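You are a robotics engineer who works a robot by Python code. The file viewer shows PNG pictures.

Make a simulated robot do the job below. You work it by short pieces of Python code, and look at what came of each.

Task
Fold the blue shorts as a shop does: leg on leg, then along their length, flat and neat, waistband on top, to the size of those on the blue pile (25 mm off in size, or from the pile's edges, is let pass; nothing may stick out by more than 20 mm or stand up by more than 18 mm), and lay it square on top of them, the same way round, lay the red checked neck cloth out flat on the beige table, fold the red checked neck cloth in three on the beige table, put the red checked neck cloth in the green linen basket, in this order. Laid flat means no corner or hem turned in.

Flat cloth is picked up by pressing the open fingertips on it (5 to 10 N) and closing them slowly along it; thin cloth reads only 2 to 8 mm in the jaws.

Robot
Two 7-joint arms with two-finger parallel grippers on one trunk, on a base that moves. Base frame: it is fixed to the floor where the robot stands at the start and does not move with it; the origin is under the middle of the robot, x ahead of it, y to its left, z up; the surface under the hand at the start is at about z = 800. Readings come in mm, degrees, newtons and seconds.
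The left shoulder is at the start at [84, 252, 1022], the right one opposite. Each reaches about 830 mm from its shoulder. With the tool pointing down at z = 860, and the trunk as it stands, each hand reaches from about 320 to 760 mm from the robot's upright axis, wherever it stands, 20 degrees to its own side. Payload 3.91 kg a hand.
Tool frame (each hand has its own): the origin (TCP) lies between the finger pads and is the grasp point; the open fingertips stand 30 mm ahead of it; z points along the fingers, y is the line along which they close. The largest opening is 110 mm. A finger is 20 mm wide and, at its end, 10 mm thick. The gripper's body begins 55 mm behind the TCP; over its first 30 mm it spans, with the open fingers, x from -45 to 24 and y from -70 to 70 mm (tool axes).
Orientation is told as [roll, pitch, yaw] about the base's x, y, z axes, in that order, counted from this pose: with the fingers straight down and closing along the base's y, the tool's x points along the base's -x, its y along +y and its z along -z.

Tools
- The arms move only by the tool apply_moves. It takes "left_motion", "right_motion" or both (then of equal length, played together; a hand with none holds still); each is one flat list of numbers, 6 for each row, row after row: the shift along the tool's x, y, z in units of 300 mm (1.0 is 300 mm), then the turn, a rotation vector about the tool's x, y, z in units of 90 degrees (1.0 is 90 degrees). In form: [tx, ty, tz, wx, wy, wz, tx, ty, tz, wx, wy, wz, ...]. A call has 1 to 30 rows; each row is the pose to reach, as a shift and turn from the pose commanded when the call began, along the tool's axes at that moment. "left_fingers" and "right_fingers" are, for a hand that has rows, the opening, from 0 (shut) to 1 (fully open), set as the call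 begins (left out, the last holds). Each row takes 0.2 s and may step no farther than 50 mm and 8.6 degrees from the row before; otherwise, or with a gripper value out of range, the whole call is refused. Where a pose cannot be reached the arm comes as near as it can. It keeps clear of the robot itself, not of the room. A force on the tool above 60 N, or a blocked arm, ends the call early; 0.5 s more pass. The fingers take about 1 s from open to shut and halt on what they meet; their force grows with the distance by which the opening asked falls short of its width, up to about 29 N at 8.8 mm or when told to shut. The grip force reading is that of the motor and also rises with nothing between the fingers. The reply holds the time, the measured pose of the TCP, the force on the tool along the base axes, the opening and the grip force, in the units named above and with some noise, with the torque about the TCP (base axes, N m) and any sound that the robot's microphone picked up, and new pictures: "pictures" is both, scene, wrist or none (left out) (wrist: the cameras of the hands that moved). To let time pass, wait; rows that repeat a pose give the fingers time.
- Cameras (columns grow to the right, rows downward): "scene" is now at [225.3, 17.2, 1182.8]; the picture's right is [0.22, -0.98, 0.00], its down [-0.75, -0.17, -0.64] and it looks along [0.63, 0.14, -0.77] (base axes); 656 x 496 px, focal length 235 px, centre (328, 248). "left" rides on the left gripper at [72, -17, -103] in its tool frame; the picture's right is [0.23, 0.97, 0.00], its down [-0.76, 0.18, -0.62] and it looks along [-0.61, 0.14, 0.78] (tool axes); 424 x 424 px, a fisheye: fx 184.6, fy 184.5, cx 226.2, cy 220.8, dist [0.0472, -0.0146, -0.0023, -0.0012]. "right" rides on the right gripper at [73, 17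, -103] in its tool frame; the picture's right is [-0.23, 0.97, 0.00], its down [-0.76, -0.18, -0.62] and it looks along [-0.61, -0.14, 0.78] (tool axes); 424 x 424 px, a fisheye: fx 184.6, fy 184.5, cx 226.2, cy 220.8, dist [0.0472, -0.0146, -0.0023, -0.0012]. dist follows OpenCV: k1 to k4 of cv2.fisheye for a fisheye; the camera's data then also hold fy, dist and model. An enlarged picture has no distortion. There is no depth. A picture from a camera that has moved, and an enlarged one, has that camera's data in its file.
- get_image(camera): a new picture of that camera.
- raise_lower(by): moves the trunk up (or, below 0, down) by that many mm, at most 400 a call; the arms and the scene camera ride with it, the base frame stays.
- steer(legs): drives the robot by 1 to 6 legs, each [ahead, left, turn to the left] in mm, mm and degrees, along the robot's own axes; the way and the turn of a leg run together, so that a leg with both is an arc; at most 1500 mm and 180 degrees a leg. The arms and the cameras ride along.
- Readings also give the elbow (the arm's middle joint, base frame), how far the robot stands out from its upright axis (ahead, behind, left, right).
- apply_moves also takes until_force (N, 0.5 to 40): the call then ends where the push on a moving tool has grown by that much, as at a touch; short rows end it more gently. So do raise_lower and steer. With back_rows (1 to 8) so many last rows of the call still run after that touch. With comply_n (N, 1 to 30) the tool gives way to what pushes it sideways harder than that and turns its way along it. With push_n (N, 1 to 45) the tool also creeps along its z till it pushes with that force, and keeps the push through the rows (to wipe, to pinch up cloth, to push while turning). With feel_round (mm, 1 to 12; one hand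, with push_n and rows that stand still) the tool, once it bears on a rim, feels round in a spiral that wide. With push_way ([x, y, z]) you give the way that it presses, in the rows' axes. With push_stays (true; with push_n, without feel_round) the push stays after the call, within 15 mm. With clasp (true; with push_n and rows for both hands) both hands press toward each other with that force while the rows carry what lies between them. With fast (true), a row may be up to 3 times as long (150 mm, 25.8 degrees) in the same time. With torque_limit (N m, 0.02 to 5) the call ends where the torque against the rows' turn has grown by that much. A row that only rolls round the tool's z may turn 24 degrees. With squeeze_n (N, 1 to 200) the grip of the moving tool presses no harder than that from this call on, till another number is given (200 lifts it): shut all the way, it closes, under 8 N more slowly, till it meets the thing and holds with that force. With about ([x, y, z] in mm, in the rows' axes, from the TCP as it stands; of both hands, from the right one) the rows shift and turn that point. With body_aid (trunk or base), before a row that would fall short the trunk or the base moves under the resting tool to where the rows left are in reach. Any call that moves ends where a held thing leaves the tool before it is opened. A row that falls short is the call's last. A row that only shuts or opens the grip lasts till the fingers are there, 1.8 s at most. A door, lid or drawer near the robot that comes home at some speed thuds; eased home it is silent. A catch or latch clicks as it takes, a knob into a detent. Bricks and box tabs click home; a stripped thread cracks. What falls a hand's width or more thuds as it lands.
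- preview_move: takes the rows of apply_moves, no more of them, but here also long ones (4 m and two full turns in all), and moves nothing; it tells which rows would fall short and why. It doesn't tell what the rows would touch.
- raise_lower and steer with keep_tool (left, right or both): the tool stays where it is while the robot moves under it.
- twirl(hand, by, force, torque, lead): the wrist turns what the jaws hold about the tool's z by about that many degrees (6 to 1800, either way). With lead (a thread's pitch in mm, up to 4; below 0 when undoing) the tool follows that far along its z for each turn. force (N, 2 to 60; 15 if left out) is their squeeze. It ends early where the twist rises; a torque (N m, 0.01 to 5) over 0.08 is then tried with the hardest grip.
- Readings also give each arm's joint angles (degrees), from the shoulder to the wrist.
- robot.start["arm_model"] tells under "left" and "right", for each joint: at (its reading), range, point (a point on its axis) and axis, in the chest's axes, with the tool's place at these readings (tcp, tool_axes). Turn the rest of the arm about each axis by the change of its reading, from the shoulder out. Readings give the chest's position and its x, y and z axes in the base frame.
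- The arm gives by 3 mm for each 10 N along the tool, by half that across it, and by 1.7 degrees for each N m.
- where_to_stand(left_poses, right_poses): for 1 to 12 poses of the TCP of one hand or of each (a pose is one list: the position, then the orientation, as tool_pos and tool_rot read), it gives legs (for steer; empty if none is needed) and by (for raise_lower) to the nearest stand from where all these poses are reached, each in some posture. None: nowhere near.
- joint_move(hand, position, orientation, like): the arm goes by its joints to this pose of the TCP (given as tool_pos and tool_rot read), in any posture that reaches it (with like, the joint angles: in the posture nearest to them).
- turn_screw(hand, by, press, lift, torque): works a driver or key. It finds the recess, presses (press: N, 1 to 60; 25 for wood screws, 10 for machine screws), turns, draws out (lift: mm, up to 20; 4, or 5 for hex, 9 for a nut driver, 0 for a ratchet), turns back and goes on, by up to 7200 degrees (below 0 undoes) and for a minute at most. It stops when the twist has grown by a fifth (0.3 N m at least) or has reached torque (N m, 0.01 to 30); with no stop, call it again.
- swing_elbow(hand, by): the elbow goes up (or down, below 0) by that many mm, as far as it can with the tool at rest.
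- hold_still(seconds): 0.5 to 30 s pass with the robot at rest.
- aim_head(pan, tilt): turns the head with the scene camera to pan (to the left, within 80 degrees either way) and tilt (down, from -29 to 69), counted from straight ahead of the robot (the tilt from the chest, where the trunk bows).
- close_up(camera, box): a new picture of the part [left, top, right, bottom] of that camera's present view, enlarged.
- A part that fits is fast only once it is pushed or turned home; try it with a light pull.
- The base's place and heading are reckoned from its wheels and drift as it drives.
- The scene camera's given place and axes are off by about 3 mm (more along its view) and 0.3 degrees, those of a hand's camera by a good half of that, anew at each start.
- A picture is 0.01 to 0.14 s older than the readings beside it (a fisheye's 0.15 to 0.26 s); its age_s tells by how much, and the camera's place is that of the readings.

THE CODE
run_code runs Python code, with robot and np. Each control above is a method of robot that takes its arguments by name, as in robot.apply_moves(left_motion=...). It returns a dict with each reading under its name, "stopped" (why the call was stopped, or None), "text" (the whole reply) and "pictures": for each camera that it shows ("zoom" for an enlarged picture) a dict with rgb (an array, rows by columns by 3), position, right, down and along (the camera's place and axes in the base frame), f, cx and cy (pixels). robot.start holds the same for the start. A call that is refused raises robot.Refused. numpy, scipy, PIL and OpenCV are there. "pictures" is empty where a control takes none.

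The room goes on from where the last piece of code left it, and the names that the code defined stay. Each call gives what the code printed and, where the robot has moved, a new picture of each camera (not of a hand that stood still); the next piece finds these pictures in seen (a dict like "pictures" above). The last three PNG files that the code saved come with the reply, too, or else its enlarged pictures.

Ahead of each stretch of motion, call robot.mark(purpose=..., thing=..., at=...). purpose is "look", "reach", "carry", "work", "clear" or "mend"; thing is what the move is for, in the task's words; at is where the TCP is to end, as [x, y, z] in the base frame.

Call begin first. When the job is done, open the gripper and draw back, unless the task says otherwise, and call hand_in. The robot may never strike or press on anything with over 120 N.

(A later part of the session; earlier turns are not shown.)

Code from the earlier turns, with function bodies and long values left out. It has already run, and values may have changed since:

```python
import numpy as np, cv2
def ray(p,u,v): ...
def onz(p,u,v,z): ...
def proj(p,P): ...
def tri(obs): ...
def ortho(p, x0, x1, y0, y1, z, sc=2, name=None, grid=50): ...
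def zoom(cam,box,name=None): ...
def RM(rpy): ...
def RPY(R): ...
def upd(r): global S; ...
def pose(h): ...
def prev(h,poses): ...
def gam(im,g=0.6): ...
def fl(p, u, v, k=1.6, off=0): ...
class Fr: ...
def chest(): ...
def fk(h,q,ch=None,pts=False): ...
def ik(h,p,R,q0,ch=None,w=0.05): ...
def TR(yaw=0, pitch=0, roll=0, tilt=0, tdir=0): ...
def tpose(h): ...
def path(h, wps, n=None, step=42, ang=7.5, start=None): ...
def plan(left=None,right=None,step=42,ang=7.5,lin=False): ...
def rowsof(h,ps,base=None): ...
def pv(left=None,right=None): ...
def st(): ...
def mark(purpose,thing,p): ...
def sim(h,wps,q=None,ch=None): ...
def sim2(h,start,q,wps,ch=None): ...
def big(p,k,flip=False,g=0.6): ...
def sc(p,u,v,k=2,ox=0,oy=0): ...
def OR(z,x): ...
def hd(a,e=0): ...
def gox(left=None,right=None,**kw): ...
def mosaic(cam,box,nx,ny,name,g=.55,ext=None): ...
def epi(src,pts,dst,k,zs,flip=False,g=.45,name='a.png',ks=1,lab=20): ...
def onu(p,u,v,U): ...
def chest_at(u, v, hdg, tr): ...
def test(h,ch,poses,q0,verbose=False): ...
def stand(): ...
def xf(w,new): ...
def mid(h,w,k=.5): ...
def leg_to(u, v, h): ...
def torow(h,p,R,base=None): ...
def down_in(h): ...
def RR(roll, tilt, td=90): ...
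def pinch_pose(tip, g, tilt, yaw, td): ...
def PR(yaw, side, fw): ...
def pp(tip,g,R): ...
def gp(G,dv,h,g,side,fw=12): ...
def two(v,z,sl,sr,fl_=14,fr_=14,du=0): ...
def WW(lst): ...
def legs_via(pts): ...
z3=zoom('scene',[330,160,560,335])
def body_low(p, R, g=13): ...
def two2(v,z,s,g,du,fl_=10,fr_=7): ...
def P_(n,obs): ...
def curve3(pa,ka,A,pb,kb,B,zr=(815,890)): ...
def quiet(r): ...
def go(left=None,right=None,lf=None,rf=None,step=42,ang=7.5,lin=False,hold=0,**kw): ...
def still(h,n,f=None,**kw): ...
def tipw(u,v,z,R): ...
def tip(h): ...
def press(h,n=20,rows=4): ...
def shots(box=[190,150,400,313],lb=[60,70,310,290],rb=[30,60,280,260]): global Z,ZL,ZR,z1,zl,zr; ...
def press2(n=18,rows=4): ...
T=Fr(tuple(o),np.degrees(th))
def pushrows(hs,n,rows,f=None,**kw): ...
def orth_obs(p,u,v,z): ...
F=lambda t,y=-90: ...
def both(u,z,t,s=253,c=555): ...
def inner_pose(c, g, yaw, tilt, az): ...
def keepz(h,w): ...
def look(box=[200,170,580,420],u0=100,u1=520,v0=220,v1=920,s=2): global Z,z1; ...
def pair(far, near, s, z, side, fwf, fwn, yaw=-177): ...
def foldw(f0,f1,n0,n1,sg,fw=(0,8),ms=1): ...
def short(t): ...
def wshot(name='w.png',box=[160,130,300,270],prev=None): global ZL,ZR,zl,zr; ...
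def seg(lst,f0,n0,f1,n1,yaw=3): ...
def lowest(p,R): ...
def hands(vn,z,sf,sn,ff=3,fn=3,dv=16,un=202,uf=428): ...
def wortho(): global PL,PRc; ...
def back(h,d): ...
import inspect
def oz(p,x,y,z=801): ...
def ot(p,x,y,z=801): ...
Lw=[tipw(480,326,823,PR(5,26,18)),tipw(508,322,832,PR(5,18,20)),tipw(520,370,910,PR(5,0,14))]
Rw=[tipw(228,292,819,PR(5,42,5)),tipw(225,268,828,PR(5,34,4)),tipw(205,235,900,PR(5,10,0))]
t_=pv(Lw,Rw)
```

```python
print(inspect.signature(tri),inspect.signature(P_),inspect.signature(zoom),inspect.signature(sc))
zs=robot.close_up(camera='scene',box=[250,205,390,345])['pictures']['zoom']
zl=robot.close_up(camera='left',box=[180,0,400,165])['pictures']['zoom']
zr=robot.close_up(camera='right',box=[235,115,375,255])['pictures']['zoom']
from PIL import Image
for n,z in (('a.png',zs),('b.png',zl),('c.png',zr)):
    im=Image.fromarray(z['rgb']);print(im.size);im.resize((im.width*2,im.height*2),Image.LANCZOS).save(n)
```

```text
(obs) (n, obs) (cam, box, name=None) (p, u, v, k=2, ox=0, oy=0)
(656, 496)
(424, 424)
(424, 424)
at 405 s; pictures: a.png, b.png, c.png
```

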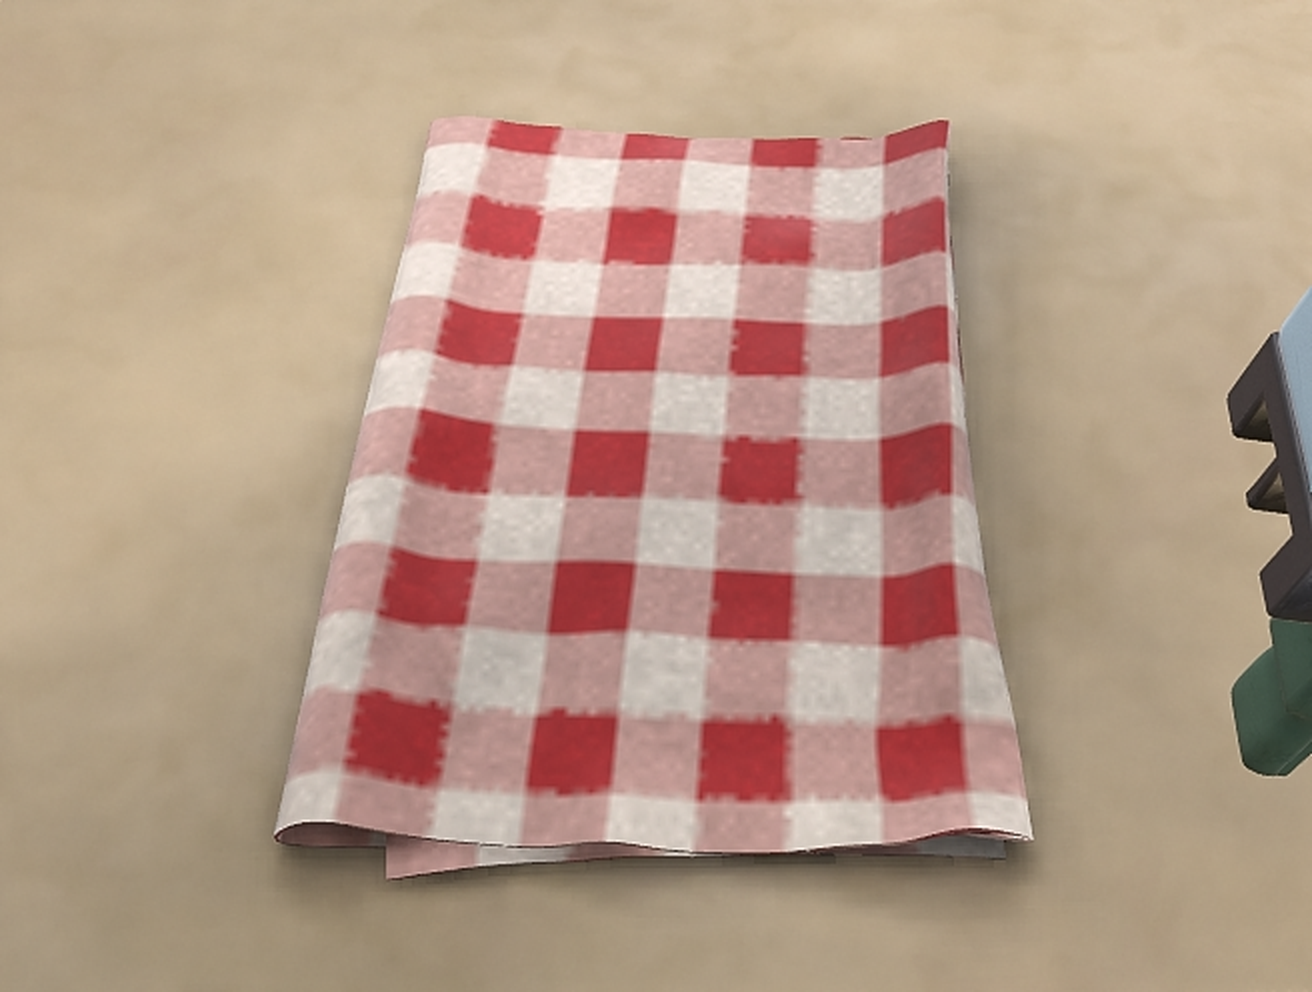

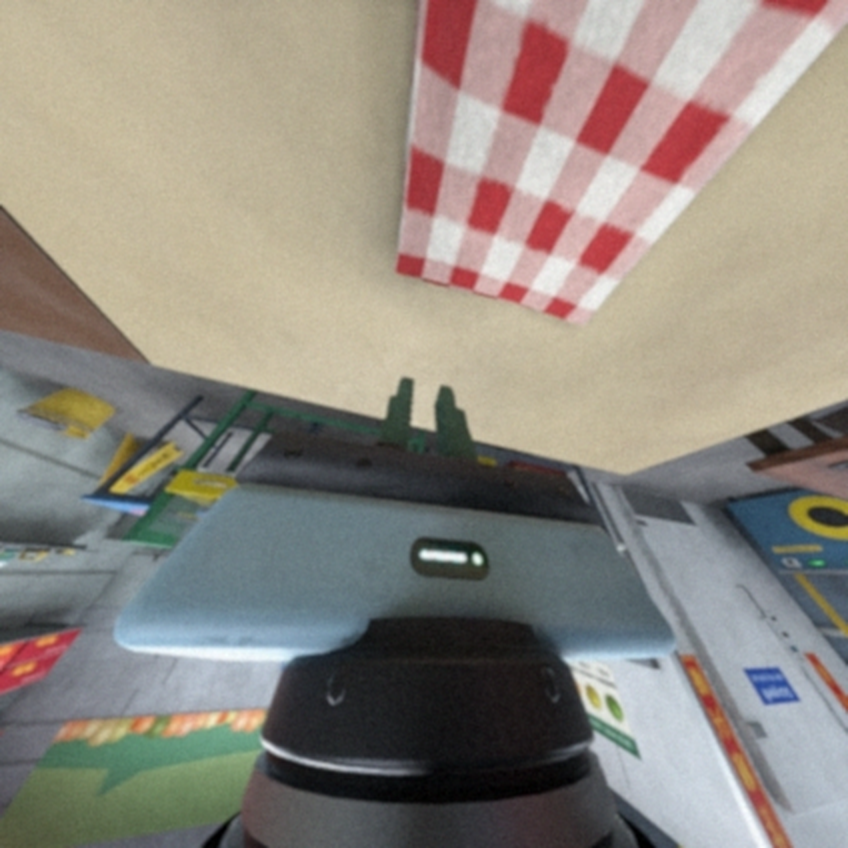

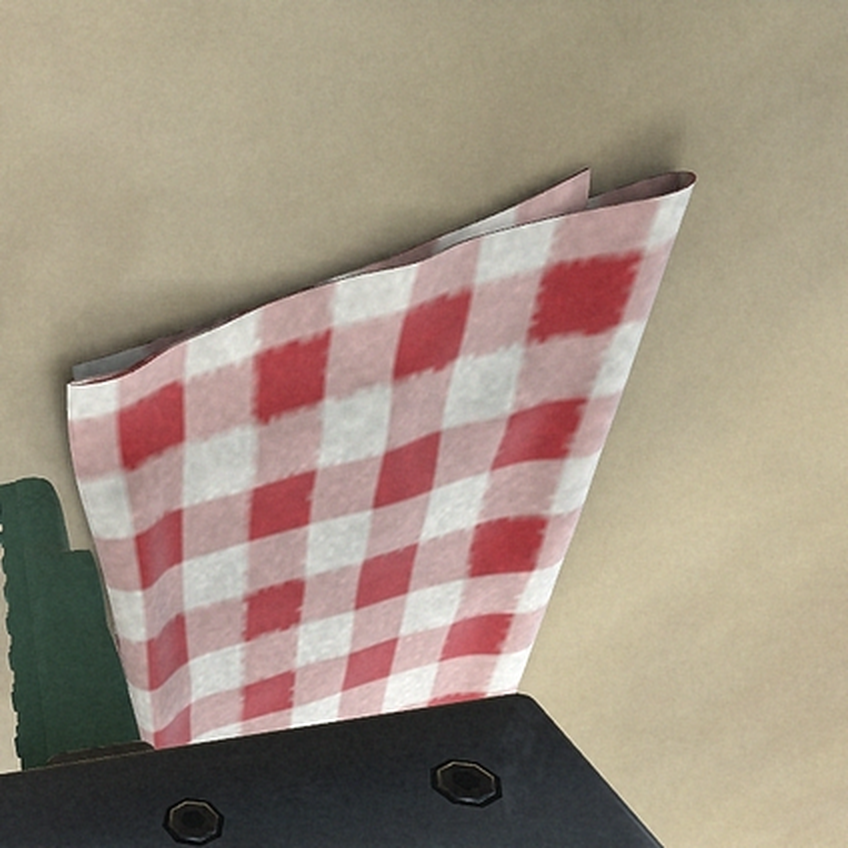

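```python
P_('far right',[sc(zs,948,121),sc(zl,396,271)])
P_('far left',[sc(zs,433,120),sc(zl,583,323)])
P_('far mid',[sc(zs,752,138),sc(zl,450,286)])
P_('far red l',[sc(zs,491,119),sc(zl,568,320)])
P_('near right',[sc(zs,1033,838),sc(zr,67,384)])
P_('near right base',[sc(zs,1005,858),sc(zr,73,364)])
P_('near fold',[sc(zs,274,835),sc(zr,695,179)])
P_('near fold top',[sc(zs,338,823),sc(zr,659,197)])
P_('inner corner',[sc(zs,386,879),sc(zr,589,169)])
P_('near mid',[sc(zs,697,851),sc(zr,334,284)])
P_('r red2',[sc(zs,958,640),sc(zr,135,537)])
```

```text
far right [845. 271. 811.] [2.3 2.3]
far left [791. 456. 804.] [0.8 0.8]
far mid [834. 333. 791.] [8.6 8.6]
far red l [796. 435. 809.] [2.7 2.7]
near right [590. 182. 805.] [2.9 2.9]
near right base [588. 187. 791.] [2.9 2.9]
near fold [528. 382. 796.] [4.8 4.8]
near fold top [533. 363. 804.] [3.9 3.9]
inner corner [528. 349. 790.] [3.8 3.8]
near mid [561. 269. 795.] [3.7 3.7]
r red2 [642. 215. 806.] [3.9 3.9]
at 405 s; pictures: none, as the robot has not moved
```

```python
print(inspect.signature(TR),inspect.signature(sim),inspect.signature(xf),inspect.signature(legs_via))
am=robot.start['arm_model']
print({h:[j['range'] for j in am[h]['joints']] if 'joints' in am[h] else am[h].keys() for h in ('left','right')})
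YL,YR=-83,97
Lw=[tipw(470,470,890,TR(-45)),tipw(405,496,835,TR(YL)),tipw(405,496,806,TR(YL))]
Rw=[tipw(300,280,890,TR(55)),tipw(420,324,835,TR(YR)),tipw(420,324,802,TR(YR))]
print(pv(Lw,Rw))
Lw+= [tipw(260,482,835,TR(YL)),tipw(260,482,806,TR(YL)),tipw(215,440,830,TR(YL)),tipw(215,440,806,TR(YL))]
Rw+= [tipw(280,305,835,TR(YR)),tipw(280,305,802,TR(YR)),tipw(230,315,830,TR(YR)),tipw(230,315,802,TR(YR))]
print(pv(Lw,Rw))
```

```text
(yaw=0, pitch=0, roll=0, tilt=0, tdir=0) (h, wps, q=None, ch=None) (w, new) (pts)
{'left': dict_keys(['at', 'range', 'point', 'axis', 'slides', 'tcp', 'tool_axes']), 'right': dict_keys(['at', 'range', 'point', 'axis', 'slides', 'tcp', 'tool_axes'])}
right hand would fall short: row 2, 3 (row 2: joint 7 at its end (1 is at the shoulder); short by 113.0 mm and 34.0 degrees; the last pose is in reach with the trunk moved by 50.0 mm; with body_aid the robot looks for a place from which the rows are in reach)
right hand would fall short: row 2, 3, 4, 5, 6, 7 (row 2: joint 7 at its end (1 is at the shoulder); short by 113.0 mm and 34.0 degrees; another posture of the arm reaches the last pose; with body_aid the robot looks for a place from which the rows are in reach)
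at 405 s; pictures: scene
```

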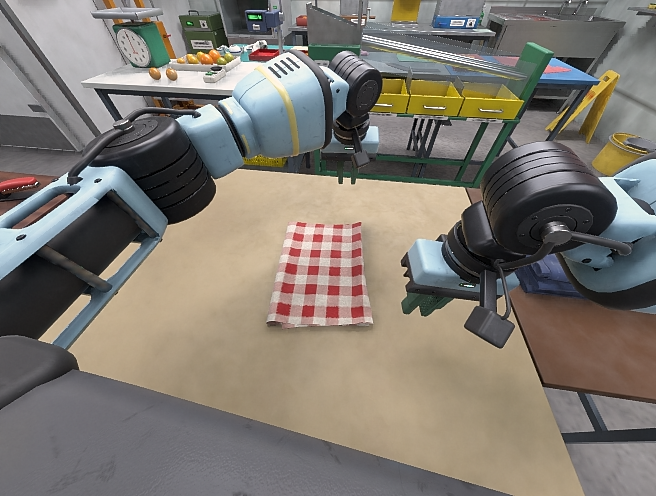

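```python
print(am['left']['range'],am['right']['range'])
st()
for h,W in (('left',Lw),('right',Rw)):
    try:
        o=sim(h,W);print(h,o)
    except Exception as e: print(e)
```

```text
[[-66.0, 170.0], [-23.0, 147.0], [-147.0, 147.0], [2.0, 144.0], [-164.0, 164.0], [-115.0, 115.0], [-172.0, 172.0]] [[-66.0, 170.0], [-23.0, 147.0], [-147.0, 147.0], [2.0, 144.0], [-164.0, 164.0], [-115.0, 115.0], [-172.0, 172.0]]
left [513.2 370.1 939.9] [ -1.6 -13.9   5.4] F [-0.5 -1.4  0.6] gap 18.5 0.0 q [122   8 -82  52  75 -88  53] elb [ 240.5  577.2 1087.8]
right [205.6 229.1 929.6] [10.1 -1.   5.2] F [ 0.3 -0.2  0.3] gap 18.2 0.1 q [ 116   34  -77  123  -87   91 -102] elb [ 142.5 -100.6 1057.2]
t 405.3 robot [-188.8  340.9] -4.7 trunk [-342.0, 172.0] stopped None
left [470. 470. 920.] [123  23 -87  63  89 -94   0] err 0.0 0.0 elbow [ 231.4  664.6 1087.9]
left [405. 496. 865.] [120  36 -92  87  89 -87 -27] err 0.0 0.0 elbow [ 207.3  732.4 1072. ]
left [405. 496. 836.] [118  35 -94  86  88 -84 -27] err 0.0 0.0 elbow [ 207.6  730.8 1060. ]
left [260. 482. 865.] [122  45 -95 121  88 -86  -3] err 0.0 0.0 elbow [ 179.9  779.1 1078.3]
left [260. 482. 836.] [119  45 -97 120  84 -83  -2] err 0.0 0.0 elbow [ 180.6  777.6 1065.5]
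left [215. 440. 860.] [122  38 -96 126  87 -85  10] err 0.0 0.0 elbow [ 199.9  747.  1078.3]
left [215. 440. 836.] [120  38 -99 126  84 -83  10] err 0.0 0.0 elbow [ 200.4  745.6 1066.8]
left [119.8  38.1 -98.6 125.8  83.5 -83.    9.8]
right [300. 280. 920.] [ 124   16  -88   95  -87   92 -161] err 0.1 0.1 elbow [ 186.3   -6.6 1096.3]
right [420. 324. 865.] [ 152   -7 -142   92  -90   30 -171] err 98.8 98.8 elbow [ 162.6  121.6 1226.2]
right [420. 324. 832.] [ 150  -10 -146   90  -90   26 -171] err 94.1 94.1 elbow [ 168.   135.3 1210.5]
right [280. 305. 865.] [ 146    7 -122  110  -90   56 -171] err 74.9 55.0 elbow [ 172.2   45.3 1204.6]
right [280. 305. 832.] [ 148    2 -130  109  -90   46 -171] err 50.4 50.4 elbow [ 172.1   70.1 1210. ]
right [230. 315. 860.] [ 139    9 -113  114  -90   66 -171] err 36.3 36.3 elbow [ 182.8   34.4 1169.8]
right [230. 315. 832.] [ 142    5 -121  113  -90   57 -171] err 33.2 33.2 elbow [ 181.9   52.6 1180.3]
right [ 141.7    5.4 -120.5  113.2  -90.1   57.1 -171. ]
at 405 s; pictures: none, as the robot has not moved
```

```python
RV=PR(6,0,0)
Lw=[tipw(476,342,850,PR(6,0,5)),tipw(463,338,820,RV)]
Rw=[tipw(224,290,850,PR(6,2,0)),tipw(230,305,816,RV)]
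print(pv(Lw+[tipw(463,338,804,RV),tipw(455,400,845,RV),tipw(440,493,825,RV),tipw(440,493,804,RV)],Rw+[tipw(230,305,800,RV),tipw(225,370,841,RV),tipw(215,471,821,RV),tipw(215,471,800,RV)]))
```

```text
every row is in reach
at 405 s; pictures: scene
```

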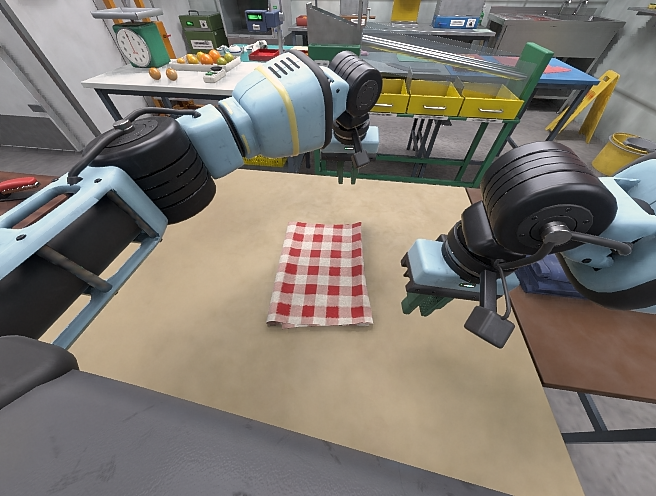

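```python
mark('work','red checked neck cloth',tipw(230,305,801,RV)[0])
Lw=[tipw(476,342,850,PR(6,0,5)),tipw(463,338,822,RV),tipw(463,338,809,RV)]
Rw=[tipw(224,290,850,PR(6,2,0)),tipw(230,305,818,RV),tipw(230,305,805,RV)]
r=gox(Lw,Rw,step=30)
r=pushrows(['left','right'],12,5)
st();print(tip('left'),tip('right'))
mark('work','red checked neck cloth',tipw(215,471,801,RV)[0])
Lw=[tipw(463,340,830,RV),tipw(452,415,850,RV),tipw(440,491,828,RV),tipw(440,493,809,RV)]
Rw=[tipw(230,307,826,RV),tipw(222,388,846,RV),tipw(215,469,824,RV),tipw(215,471,805,RV)]
r=gox(Lw,Rw,step=32)
r=pushrows(['left','right'],12,5)
st();print(tip('left'),tip('right'))
mark('clear','red checked neck cloth',tipw(215,380,900,RV)[0])
Lw=[tipw(440,493,835,RV),tipw(452,430,905,RV)]
Rw=[tipw(215,471,831,RV),tipw(222,395,900,RV)]
r=gox(Lw,Rw,step=32,lf=18,rf=18)
st()
look(box=[200,170,460,400],u0=120,u1=520,v0=220,v1=620,s=2.5);wortho()
```

```text
left [462.7 338.  804.1] [-0.7  0.1 11.8] gap 18.5 0.0
right [229.9 305.6 800.2] [ 0.9 -1.9 12.8] gap 18.2 0.0
left [462.5 337.9 834.1] [ 0.2 -0.3  6.1] F [-0.7  0.1 11.8] gap 18.5 0.0 q [113   3 -84  46  80 -89  54] elb [ 235.5  545.5 1035. ]
right [230.  305.5 830.2] [0.3 0.2 6. ] F [ 0.9 -1.9 12.8] gap 18.2 0.0 q [ 111   15  -89  106 -100   91 -100] elb [ 183.1   -0.3 1019. ]
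t 407.8 robot [-188.7  340.8] -4.7 trunk [-342.0, 172.0] stopped None
[462.7 338.  804.1] [229.9 305.6 800.2]
left [440.  493.5 804.8] [-1.7  0.9 12.9] gap 18.5 0.0
right [214.2 470.6 799.9] [ 1.6 -0.3 11.3] gap 18.2 0.2
left [440.  493.5 834.8] [-0.1  0.   6.2] F [-1.7  0.9 12.9] gap 18.5 0.0 q [110  30 -81  75  80 -91  54] elb [ 214.7  703.3 1025. ]
right [214.1 470.8 829.9] [-0.4 -0.1  6. ] F [ 1.6 -0.3 11.3] gap 18.2 0.2 q [ 112  -14  -91   81 -100   90  -96] elb [ 185.1  165.  1024. ]
t 410.8 robot [-188.7  340.8] -4.7 trunk [-342.0, 172.0] stopped None
[440.  493.5 804.8] [214.2 470.6 799.9]
left [451.8 430.2 931.3] [-0.   0.5  6.1] F [-0.4 -1.  -0.1] gap 18.5 0.1 q [ 120   20  -79   66   84 -100   56] elb [ 235.9  644.1 1075.1]
right [222.9 394.1 928. ] [0.3 0.1 5.9] F [-0.1  0.   0.6] gap 18.2 0.2 q [119   0 -81  96 -91  99 -95] elb [ 199.1   89.3 1071.2]
t 412.3 robot [-188.8  340.7] -4.7 trunk [-342.0, 172.0] stopped None
at 412 s; pictures: scene, right, left, z1.png, o.png, w.png
```

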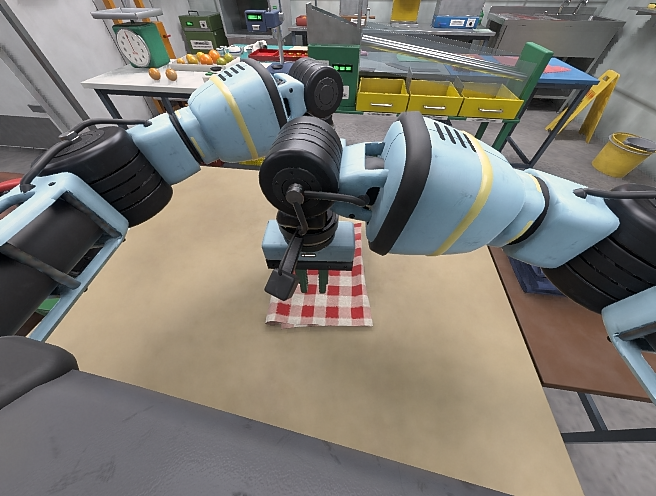

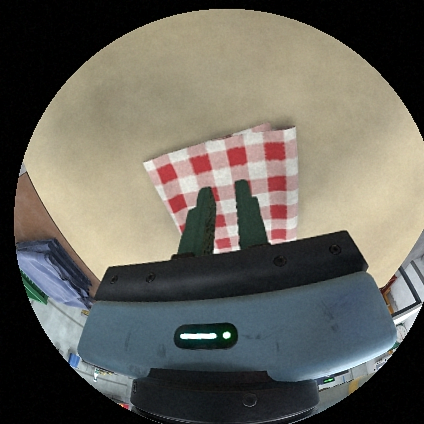

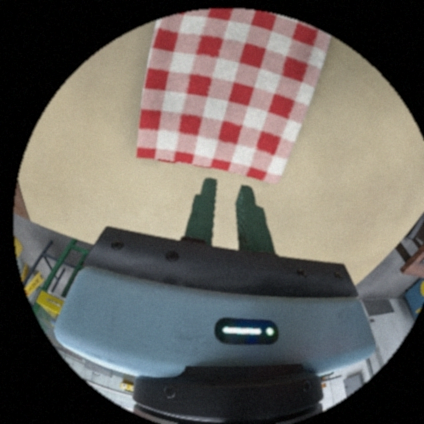

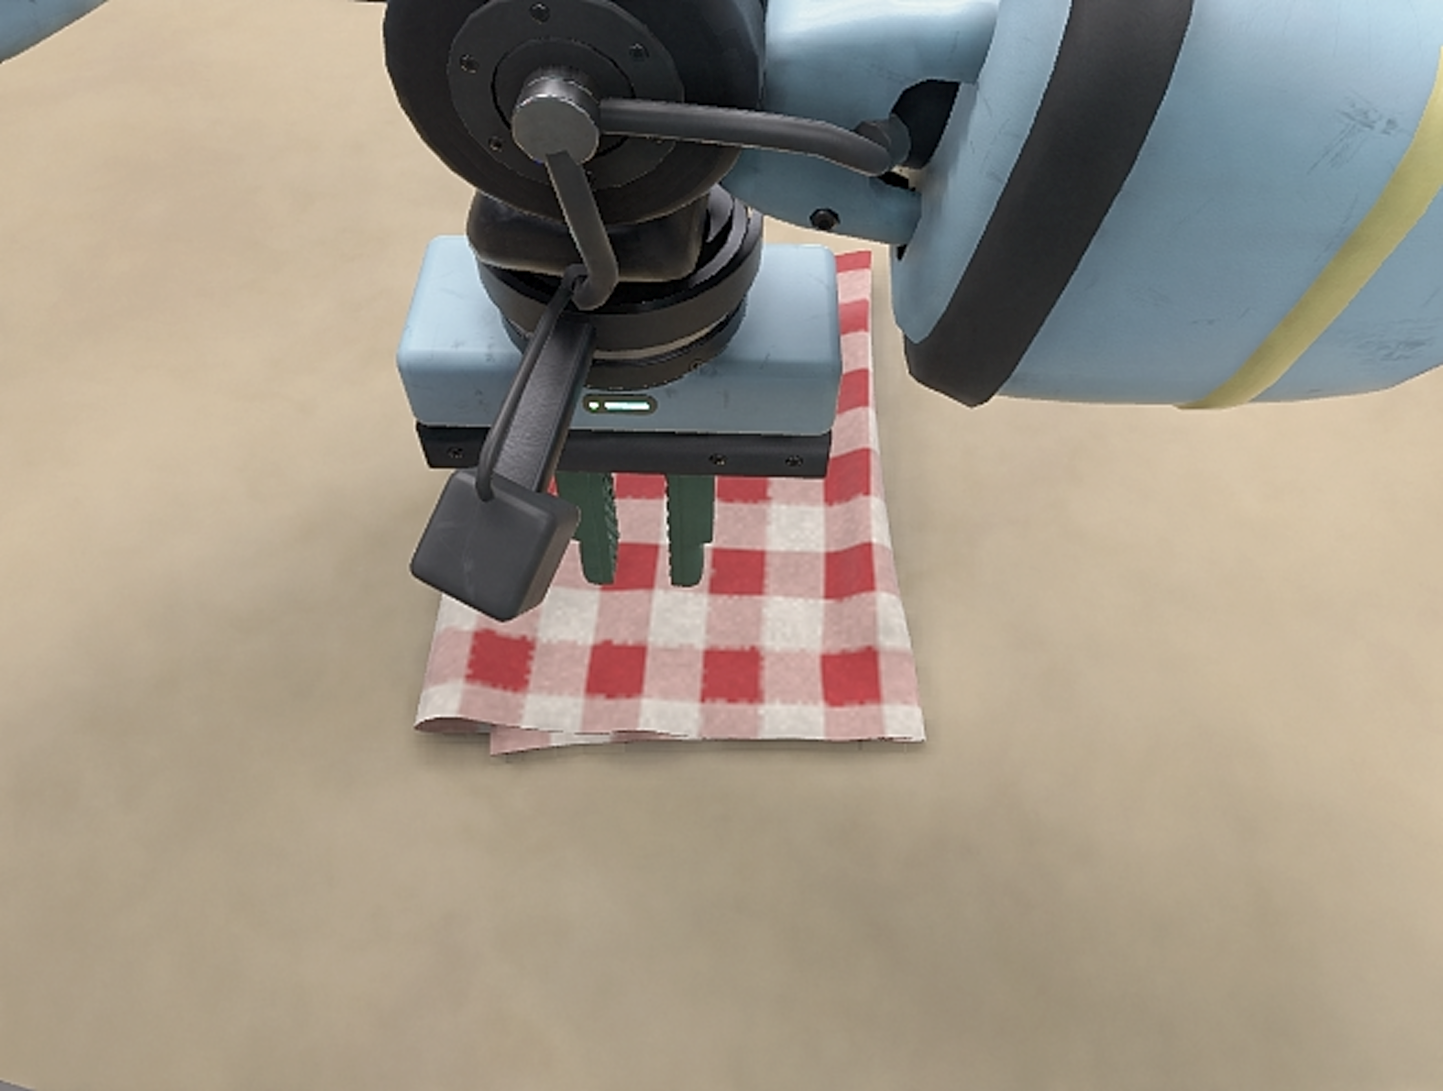

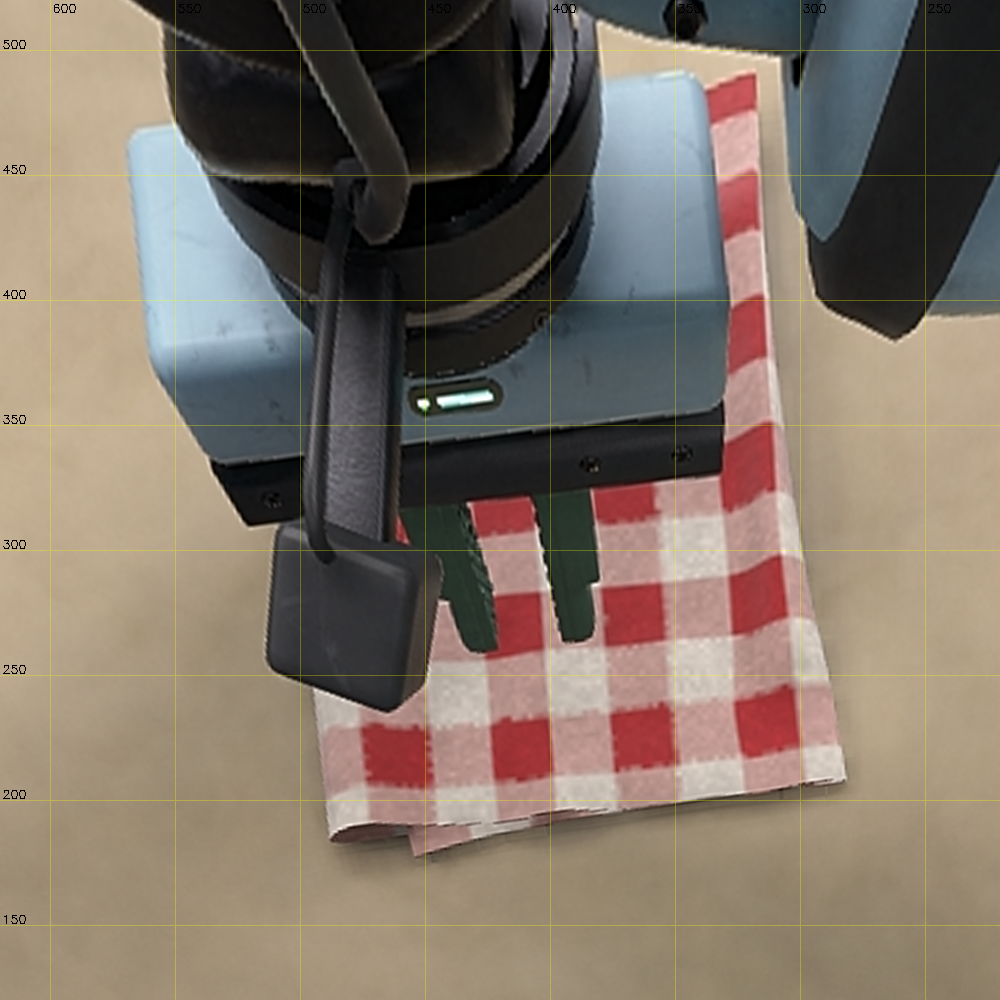

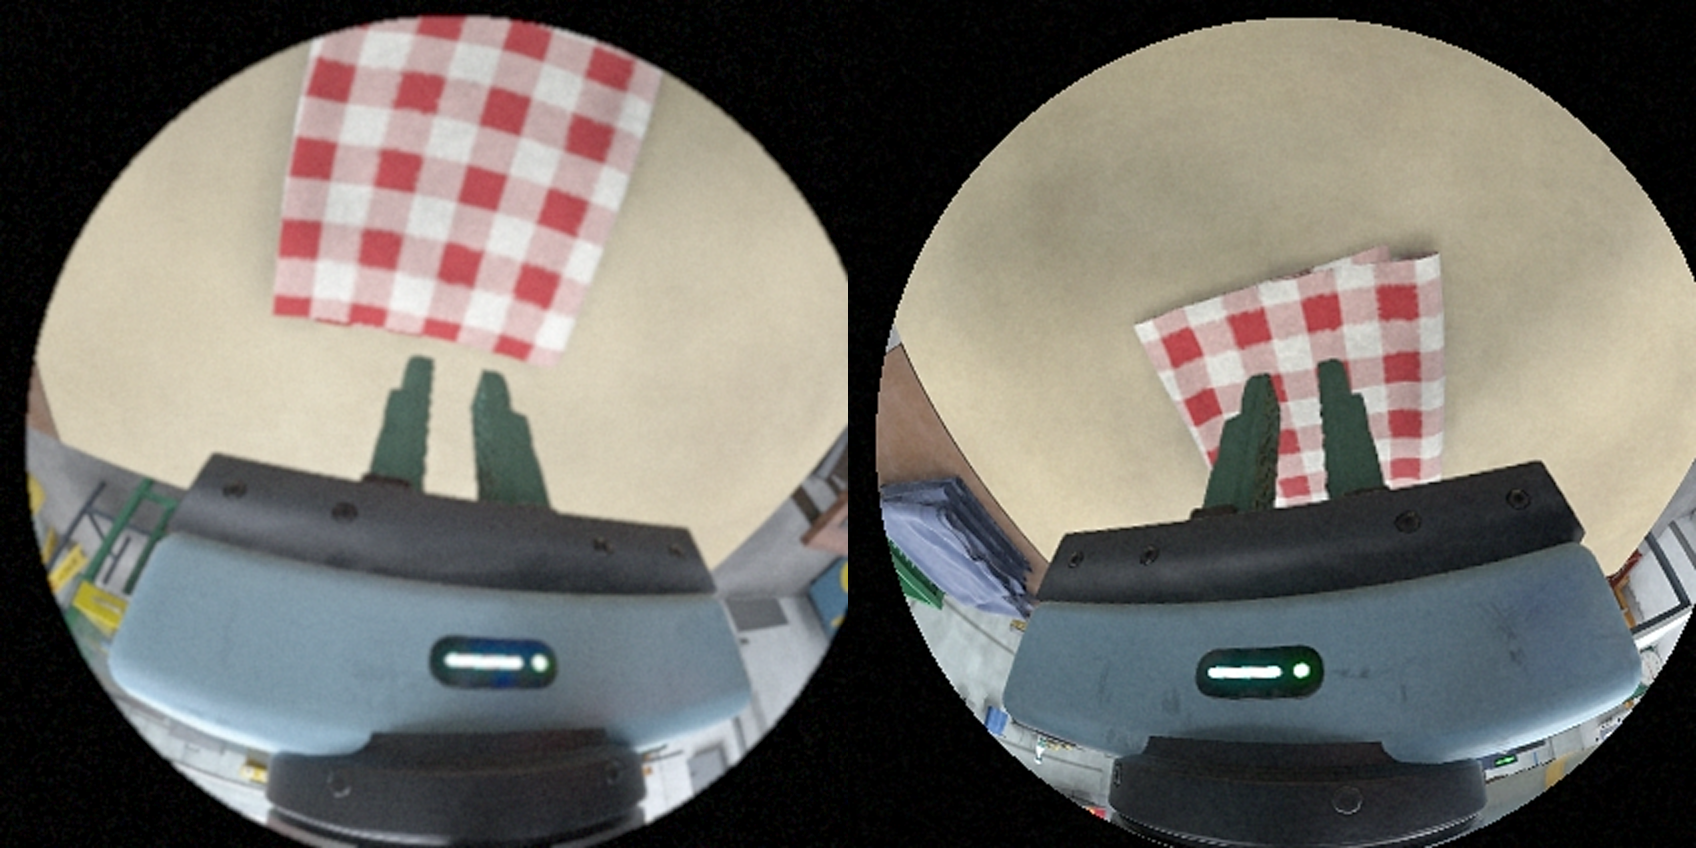

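```python
mark('look','green linen basket',tipw(222,395,900,RV)[0])
r=robot.hold_still(seconds=1.5);upd(r)
print(r['text'][:1500])
print([k for k in r.keys()])
```

```text
time: 413.8
left_tool_pos: [794.5, 372.6, 931.4]
left_tool_rot: [0.0, 0.5, 16.9]
left_wrist_force: [-0.2, -0.7, -0.1]
left_mean force: [-0.19, -0.73, -0.09]
left_ft_torque: [0.09, -0.02, 0.03]
left_finger_gap: 18.5
left_gripper_force: 0.1
left_joint angles: [119.6, 19.6, -78.6, 65.6, 84.5, -99.5, 56.1]
left_elbow: [541.9, 541.9, 1075.1]
right_tool_pos: [576.0, 294.5, 927.4]
right_tool_rot: [0.1, 0.2, 16.7]
right_wrist_force: [0.0, 0.0, 0.4]
right_mean force: [0.06, -0.05, 0.52]
right_ft_torque: [-0.02, 0.0, -0.02]
right_finger_gap: 18.2
right_gripper_force: 0.2
right_joint angles: [119.3, -0.6, -81.4, 95.4, -91.0, 98.7, -94.8]
right_elbow: [610.0, -9.0, 1071.3]
trunk travel left (down, up): [-342.0, 172.0]
robot x, y, heading: [181.8, 164.2, 6.1]
stands out: [680.0, 310.0, 410.0, 310.0]
chest position: [239.1, 171.6, 1088.4]
chest axes: [[0.8499, 0.0913, -0.5189], [-0.1068, 0.9943, 0.0], [0.516, 0.0555, 0.8548]]
head pan, tilt: [12.8, 49.9]
stops so far: 2
['stopped', 'text', 'time', 'left_tool_pos', 'left_tool_rot', 'left_wrist_force', 'left_mean force', 'left_ft_torque', 'left_finger_gap', 'left_gripper_force', 'left_joint angles', 'left_elbow', 'right_tool_pos', 'right_tool_rot', 'right_wrist_force', 'right_mean force', 'right_ft_torque', 'right_finger_gap', 'right_gripper_force', 'right_joint angles', 'right_elbow', 'trunk travel left (down, up)', 'robot x, y, heading', 'stands out', 'chest position', 'chest axes', 'head pan, tilt', 'stops so far', 'pictures']
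at 414 s; pictures: scene
```

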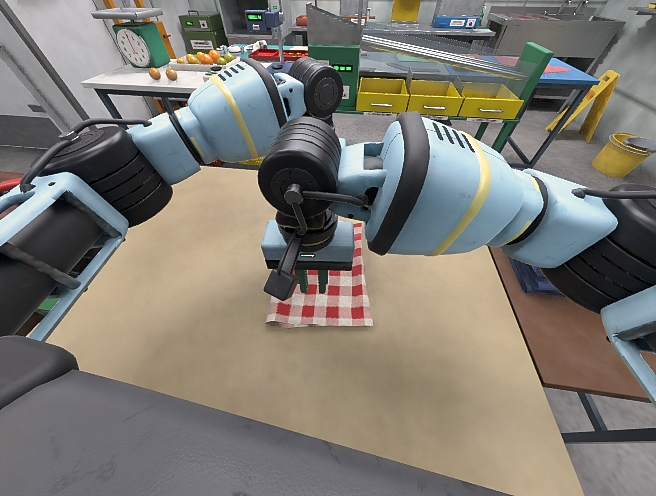

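```python
pics={k:v for k,v in globals().items() if isinstance(v,dict) and 'rgb' in v and 'along' in v}
for k,p in pics.items():
    if p['rgb'].shape[1]==656: print(k,np.round(T.t(np.array(p['position'])),0),np.round(p['along'],2),round(p['f']))
ps=robot.start['pictures']['scene']
Image.fromarray(ps['rgb']).resize((1312,992),Image.LANCZOS).save('a.png')
```

```text
sc0 [-174.  188. 1183.] [ 0.6  0.1 -0.8] 235
zp [-174.  188. 1183.] [ 0.6  0.1 -0.8] 1098
zs [  22.  342. 1243.] [ 0.6  0.2 -0.8] 831
z1 [  22.  342. 1243.] [ 0.6  0.2 -0.8] 506
z2 [ -15.  571. 1243.] [ 0.6  0.3 -0.8] 2565
z3 [  46. -269. 1244.] [ 0.6  0.1 -0.8] 665
z4 [   3.  308. 1184.] [ 0.6  0.2 -0.8] 895
a0 [-530.  432. 1183.] [ 0.6  0.  -0.8] 1098
a1 [-336.  521. 1184.] [ 0.6  0.1 -0.8] 895
P [-311.  781. 1243.] [ 0.6  0.2 -0.8] 235
A [-264.  550. 1244.] [ 0.6 -0.1 -0.8] 485
a_ [-470.  546. 1436.] [ 0.6  0.1 -0.8] 1021
b_ [-470.  546. 1436.] [ 0.6  0.1 -0.8] 770
t1 [-470.  546. 1436.] [ 0.6  0.1 -0.8] 1531
t2 [-470.  546. 1436.] [ 0.6  0.1 -0.8] 1531
t3 [-470.  546. 1436.] [ 0.6  0.1 -0.8] 1531
t4 [-470.  546. 1436.] [ 0.6  0.1 -0.8] 1531
B [-341.  454. 1243.] [ 0.6  0.1 -0.8] 825
G [-471.  546. 1437.] [ 0.6  0.1 -0.8] 1531
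H [-471.  546. 1437.] [ 0.6  0.1 -0.8] 1531
I [-471.  546. 1437.] [ 0.6  0.1 -0.8] 1531
J [-471.  546. 1437.] [ 0.6  0.1 -0.8] 1531
ps [ -15.  571. 1243.] [ 0.6  0.3 -0.8] 235
Z [-313.  545. 1243.] [ 0.6  0.1 -0.8] 506
Z3 [-389.  -56. 1244.] [ 0.6 -0.1 -0.8] 665
z0 [ -15.  570. 1243.] [ 0.6  0.3 -0.8] 1369
Z0 [-306.  777. 1243.] [ 0.6  0.1 -0.8] 1369
Z2 [-306.  777. 1244.] [ 0.6  0.1 -0.8] 2565
at 414 s; pictures: a.png
```

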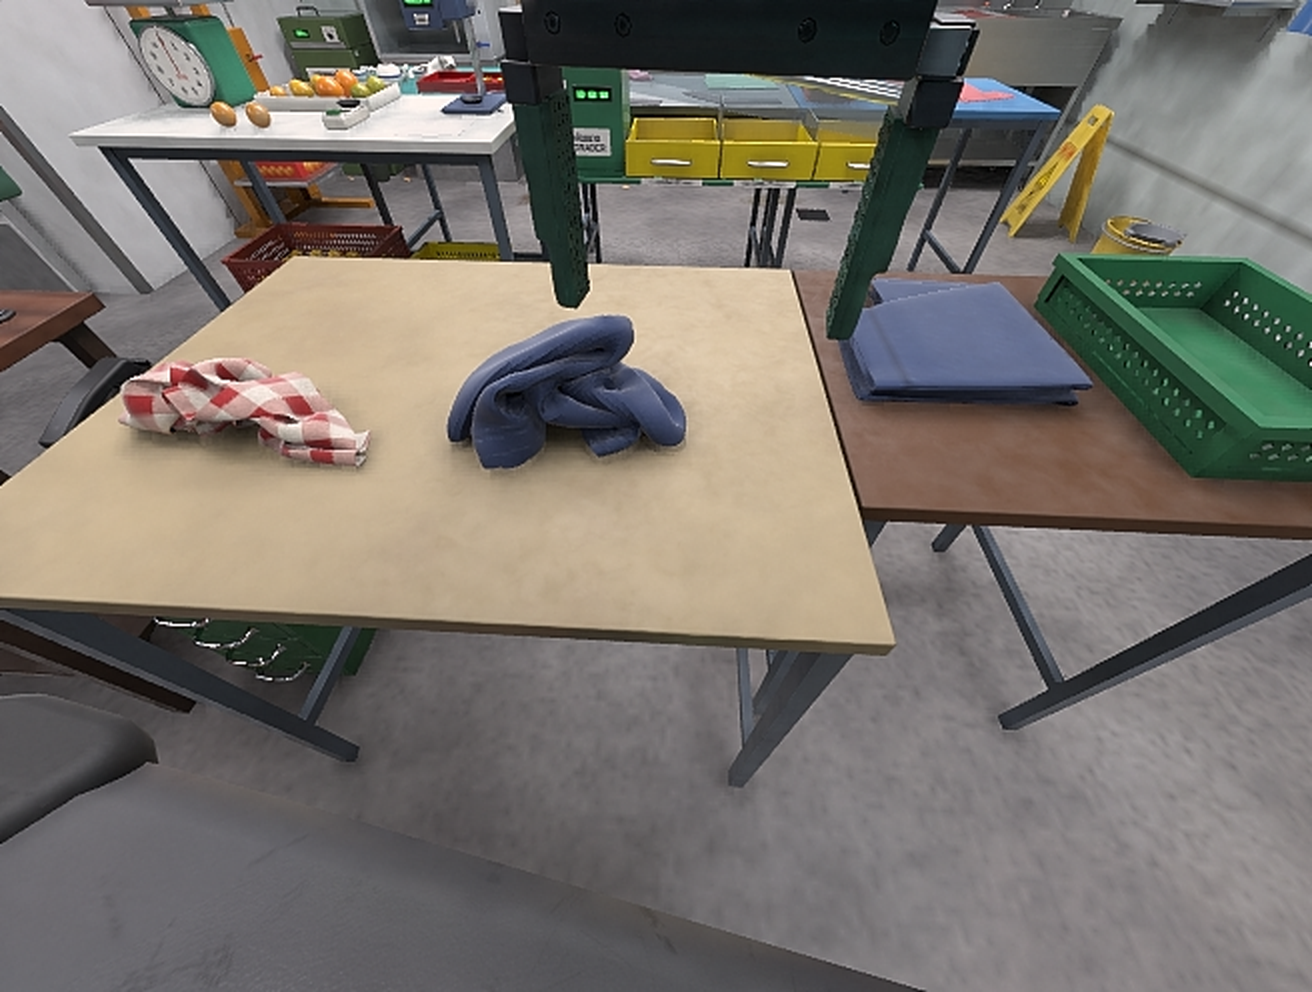

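```python
ps=robot.start['pictures']['scene']
def os_(x,y,z): return np.round(T.t(onz(ps,x/2,y/2,z)),0)
print('brown right front leg',os_(1005,727,0),os_(1000,720,0),'rear',os_(937,550,0))
print('beige right leg',os_(735,786,0),'beige left',os_(352,760,0))
print('brown near edge',os_(862,507,800),os_(1311,527,800))
print('basket floor outer near-left',os_(1195,475,800),'rim far-left',os_(1059,254,875),'rim far right',os_(1248,259,875),'rim near-left',os_(1268,430,875))
print('inner floor far-left',os_(1139,306,804),'far-right',os_(1210,309,804))
Image.fromarray(z3['rgb']).resize((1312,992),Image.LANCZOS).save('a.png')
```

```text
brown right front leg [ 147. -614.    0.] [ 162. -609.    0.] rear [ 639. -628.    0.]
beige right leg [ 6. 23.  0.] beige left [ 27. 875.   0.]
brown near edge [141. -16. 800.] [ 131. -463.  800.]
basket floor outer near-left [ 200. -396.  800.] rim far-left [ 586. -396.  875.] rim far right [ 578. -669.  875.] rim near-left [ 190. -395.  875.]
inner floor far-left [ 569. -560.  804.] far-right [ 564. -666.  804.]
at 414 s; pictures: a.png
```

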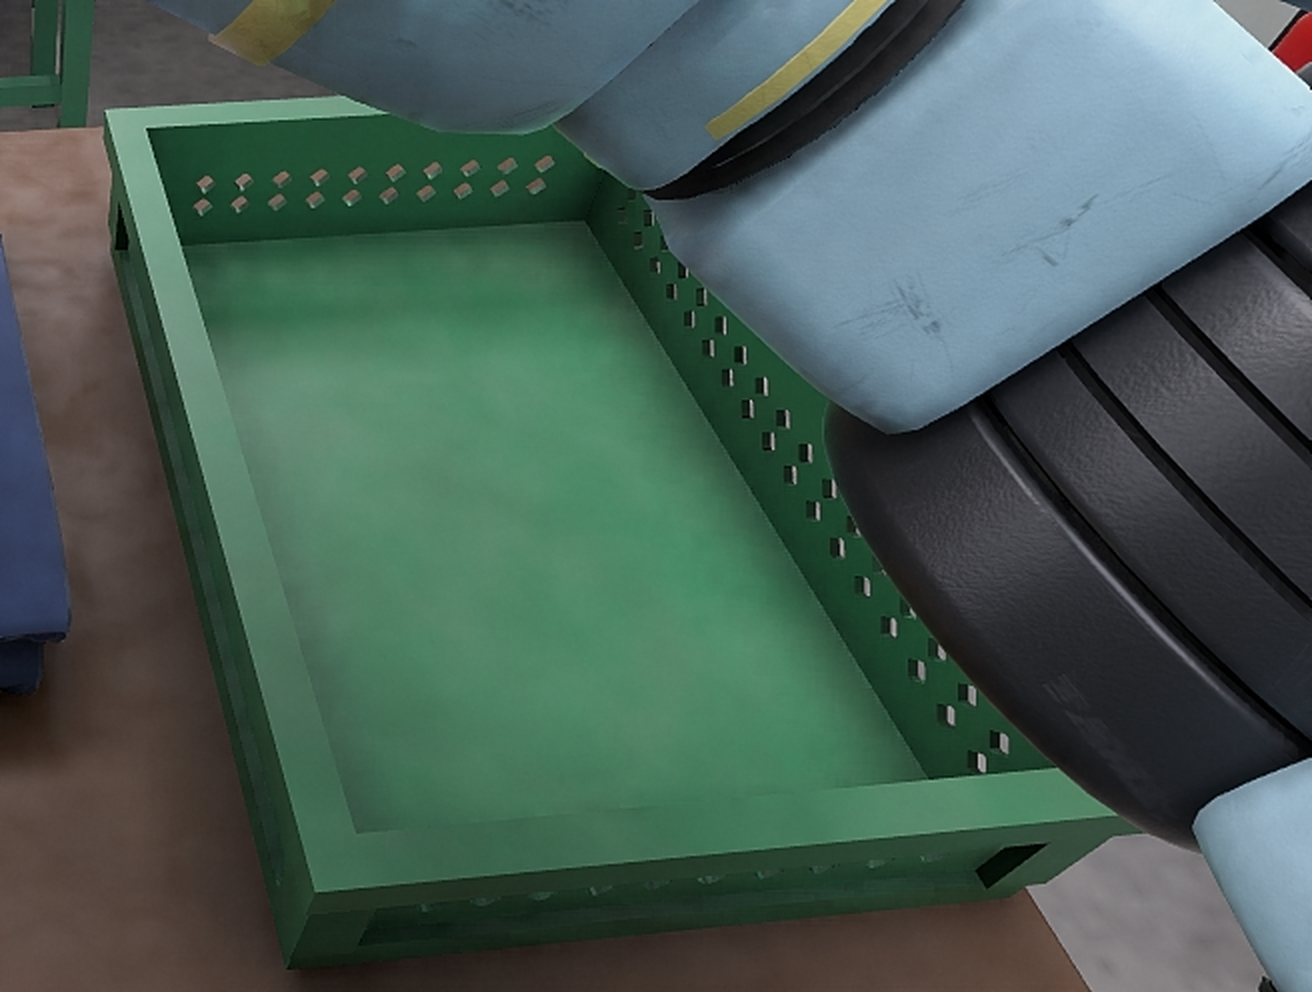

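```python
def o3(x,y,z): return np.round(T.t(onz(z3,x/2,y/2,z)),0)
b=o3(288,968,800);print('outer foot near-left',b)
for z in (865,870,875,880): print(z,o3(316,892,z))
zr_=875
print('rim outer FL',o3(105,110,zr_),'inner FL',o3(146,129,zr_),'inner NL',o3(357,833,zr_),'near inner',o3(1060,768,zr_))
for z in (803,808):print('floor FR',o3(587,221,z),'floor R',o3(927,776,z),'floor far',o3(182,246,z))
```

```text
outer foot near-left [ 201. -386.  800.]
865 [ 200. -383.  865.]
870 [ 198. -382.  870.]
875 [ 196. -380.  875.]
880 [ 194. -379.  880.]
rim outer FL [ 592. -385.  875.] inner FL [ 574. -401.  875.] inner NL [ 213. -397.  875.] near inner [ 209. -620.  875.]
floor FR [ 570. -642.  803.] floor R [ 244. -638.  803.] floor far [ 574. -427.  803.]
floor FR [ 564. -638.  808.] floor R [ 241. -634.  808.] floor far [ 568. -425.  808.]
at 414 s; pictures: none, as the robot has not moved
```

```python
fp,np_=(457,353),(229,328)
Lw=[tipw(456,362,845,RV),tipw(*fp,820,RV),tipw(*fp,808,RV)]
Rw=[tipw(228,338,841,RV),tipw(*np_,816,RV),tipw(*np_,804,RV)]
for zt,sf,sn,ff,fn in ((1045,0,0,0,0),(1045,0,0,12,5),(1045,10,0,15,0),(1045,10,-10,15,5),(1000,0,0,0,0)):
    L2=[tipw(452,400,900,RV),tipw(447,450,960,PR(6,sf/2,ff/2)),tipw(447,450,zt,PR(6,sf,ff))]
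    R2=[tipw(224,375,896,RV),tipw(219,425,956,PR(6,sn/2,fn/2)),tipw(219,425,zt-4,PR(6,sn,fn))]
    print(zt,sf,sn,ff,fn,pv(Lw+L2,Rw+R2)[:330])
```

```text
1045 0 0 0 0 every row is in reach
1045 0 0 12 5 every row is in reach
1045 10 0 15 0 every row is in reach
1045 10 -10 15 5 right hand would fall short: row 6 (row 6: the arm would meet the robot's body; short by 42.0 mm and 3.0 degrees; the last pose is in reach with the trunk moved by 50.0 mm; with body_aid the robot looks for a place from which the rows are in reach)
1000 0 0 0 0 every row is in reach
at 414 s; pictures: scene
```

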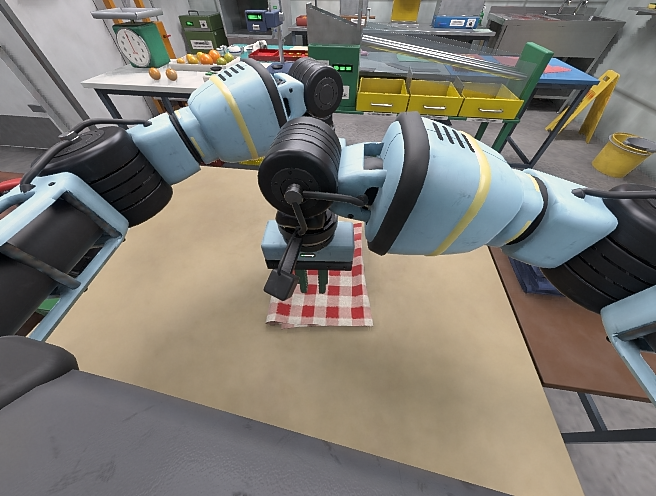

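```python
mark('reach','red checked neck cloth',Rw[-1][0])
r=gox(Lw,Rw,step=30,lf=44,rf=44)
r=pushrows(['left','right'],9,4)
st();print(tip('left'),tip('right'))
wshot(box=[110,100,340,280])
```

```text
left [456.9 352.4 804.5] [-0.2  0.6  9.6] gap 44.4 0.1
right [229.  327.7 800.6] [ 0.9 -1.5  9.9] gap 44.4 0.2
left [456.7 352.5 834.5] [-0.2 -0.2  5.8] F [-0.2  0.6  9.6] gap 44.4 0.1 q [112   7 -81  53  77 -90  56] elb [ 235.7  568.8 1026.9]
right [228.8 327.6 830.6] [ 0.1 -0.3  6.3] F [ 0.9 -1.5  9.9] gap 44.4 0.2 q [ 110   11  -89  104 -101   92  -98] elb [ 187.2   21.5 1016. ]
t 416.1 robot [-188.7  340.8] -4.7 trunk [-342.0, 172.0] stopped None
[456.9 352.4 804.5] [229.  327.7 800.6]
at 416 s; pictures: scene, right, left, w.png
```

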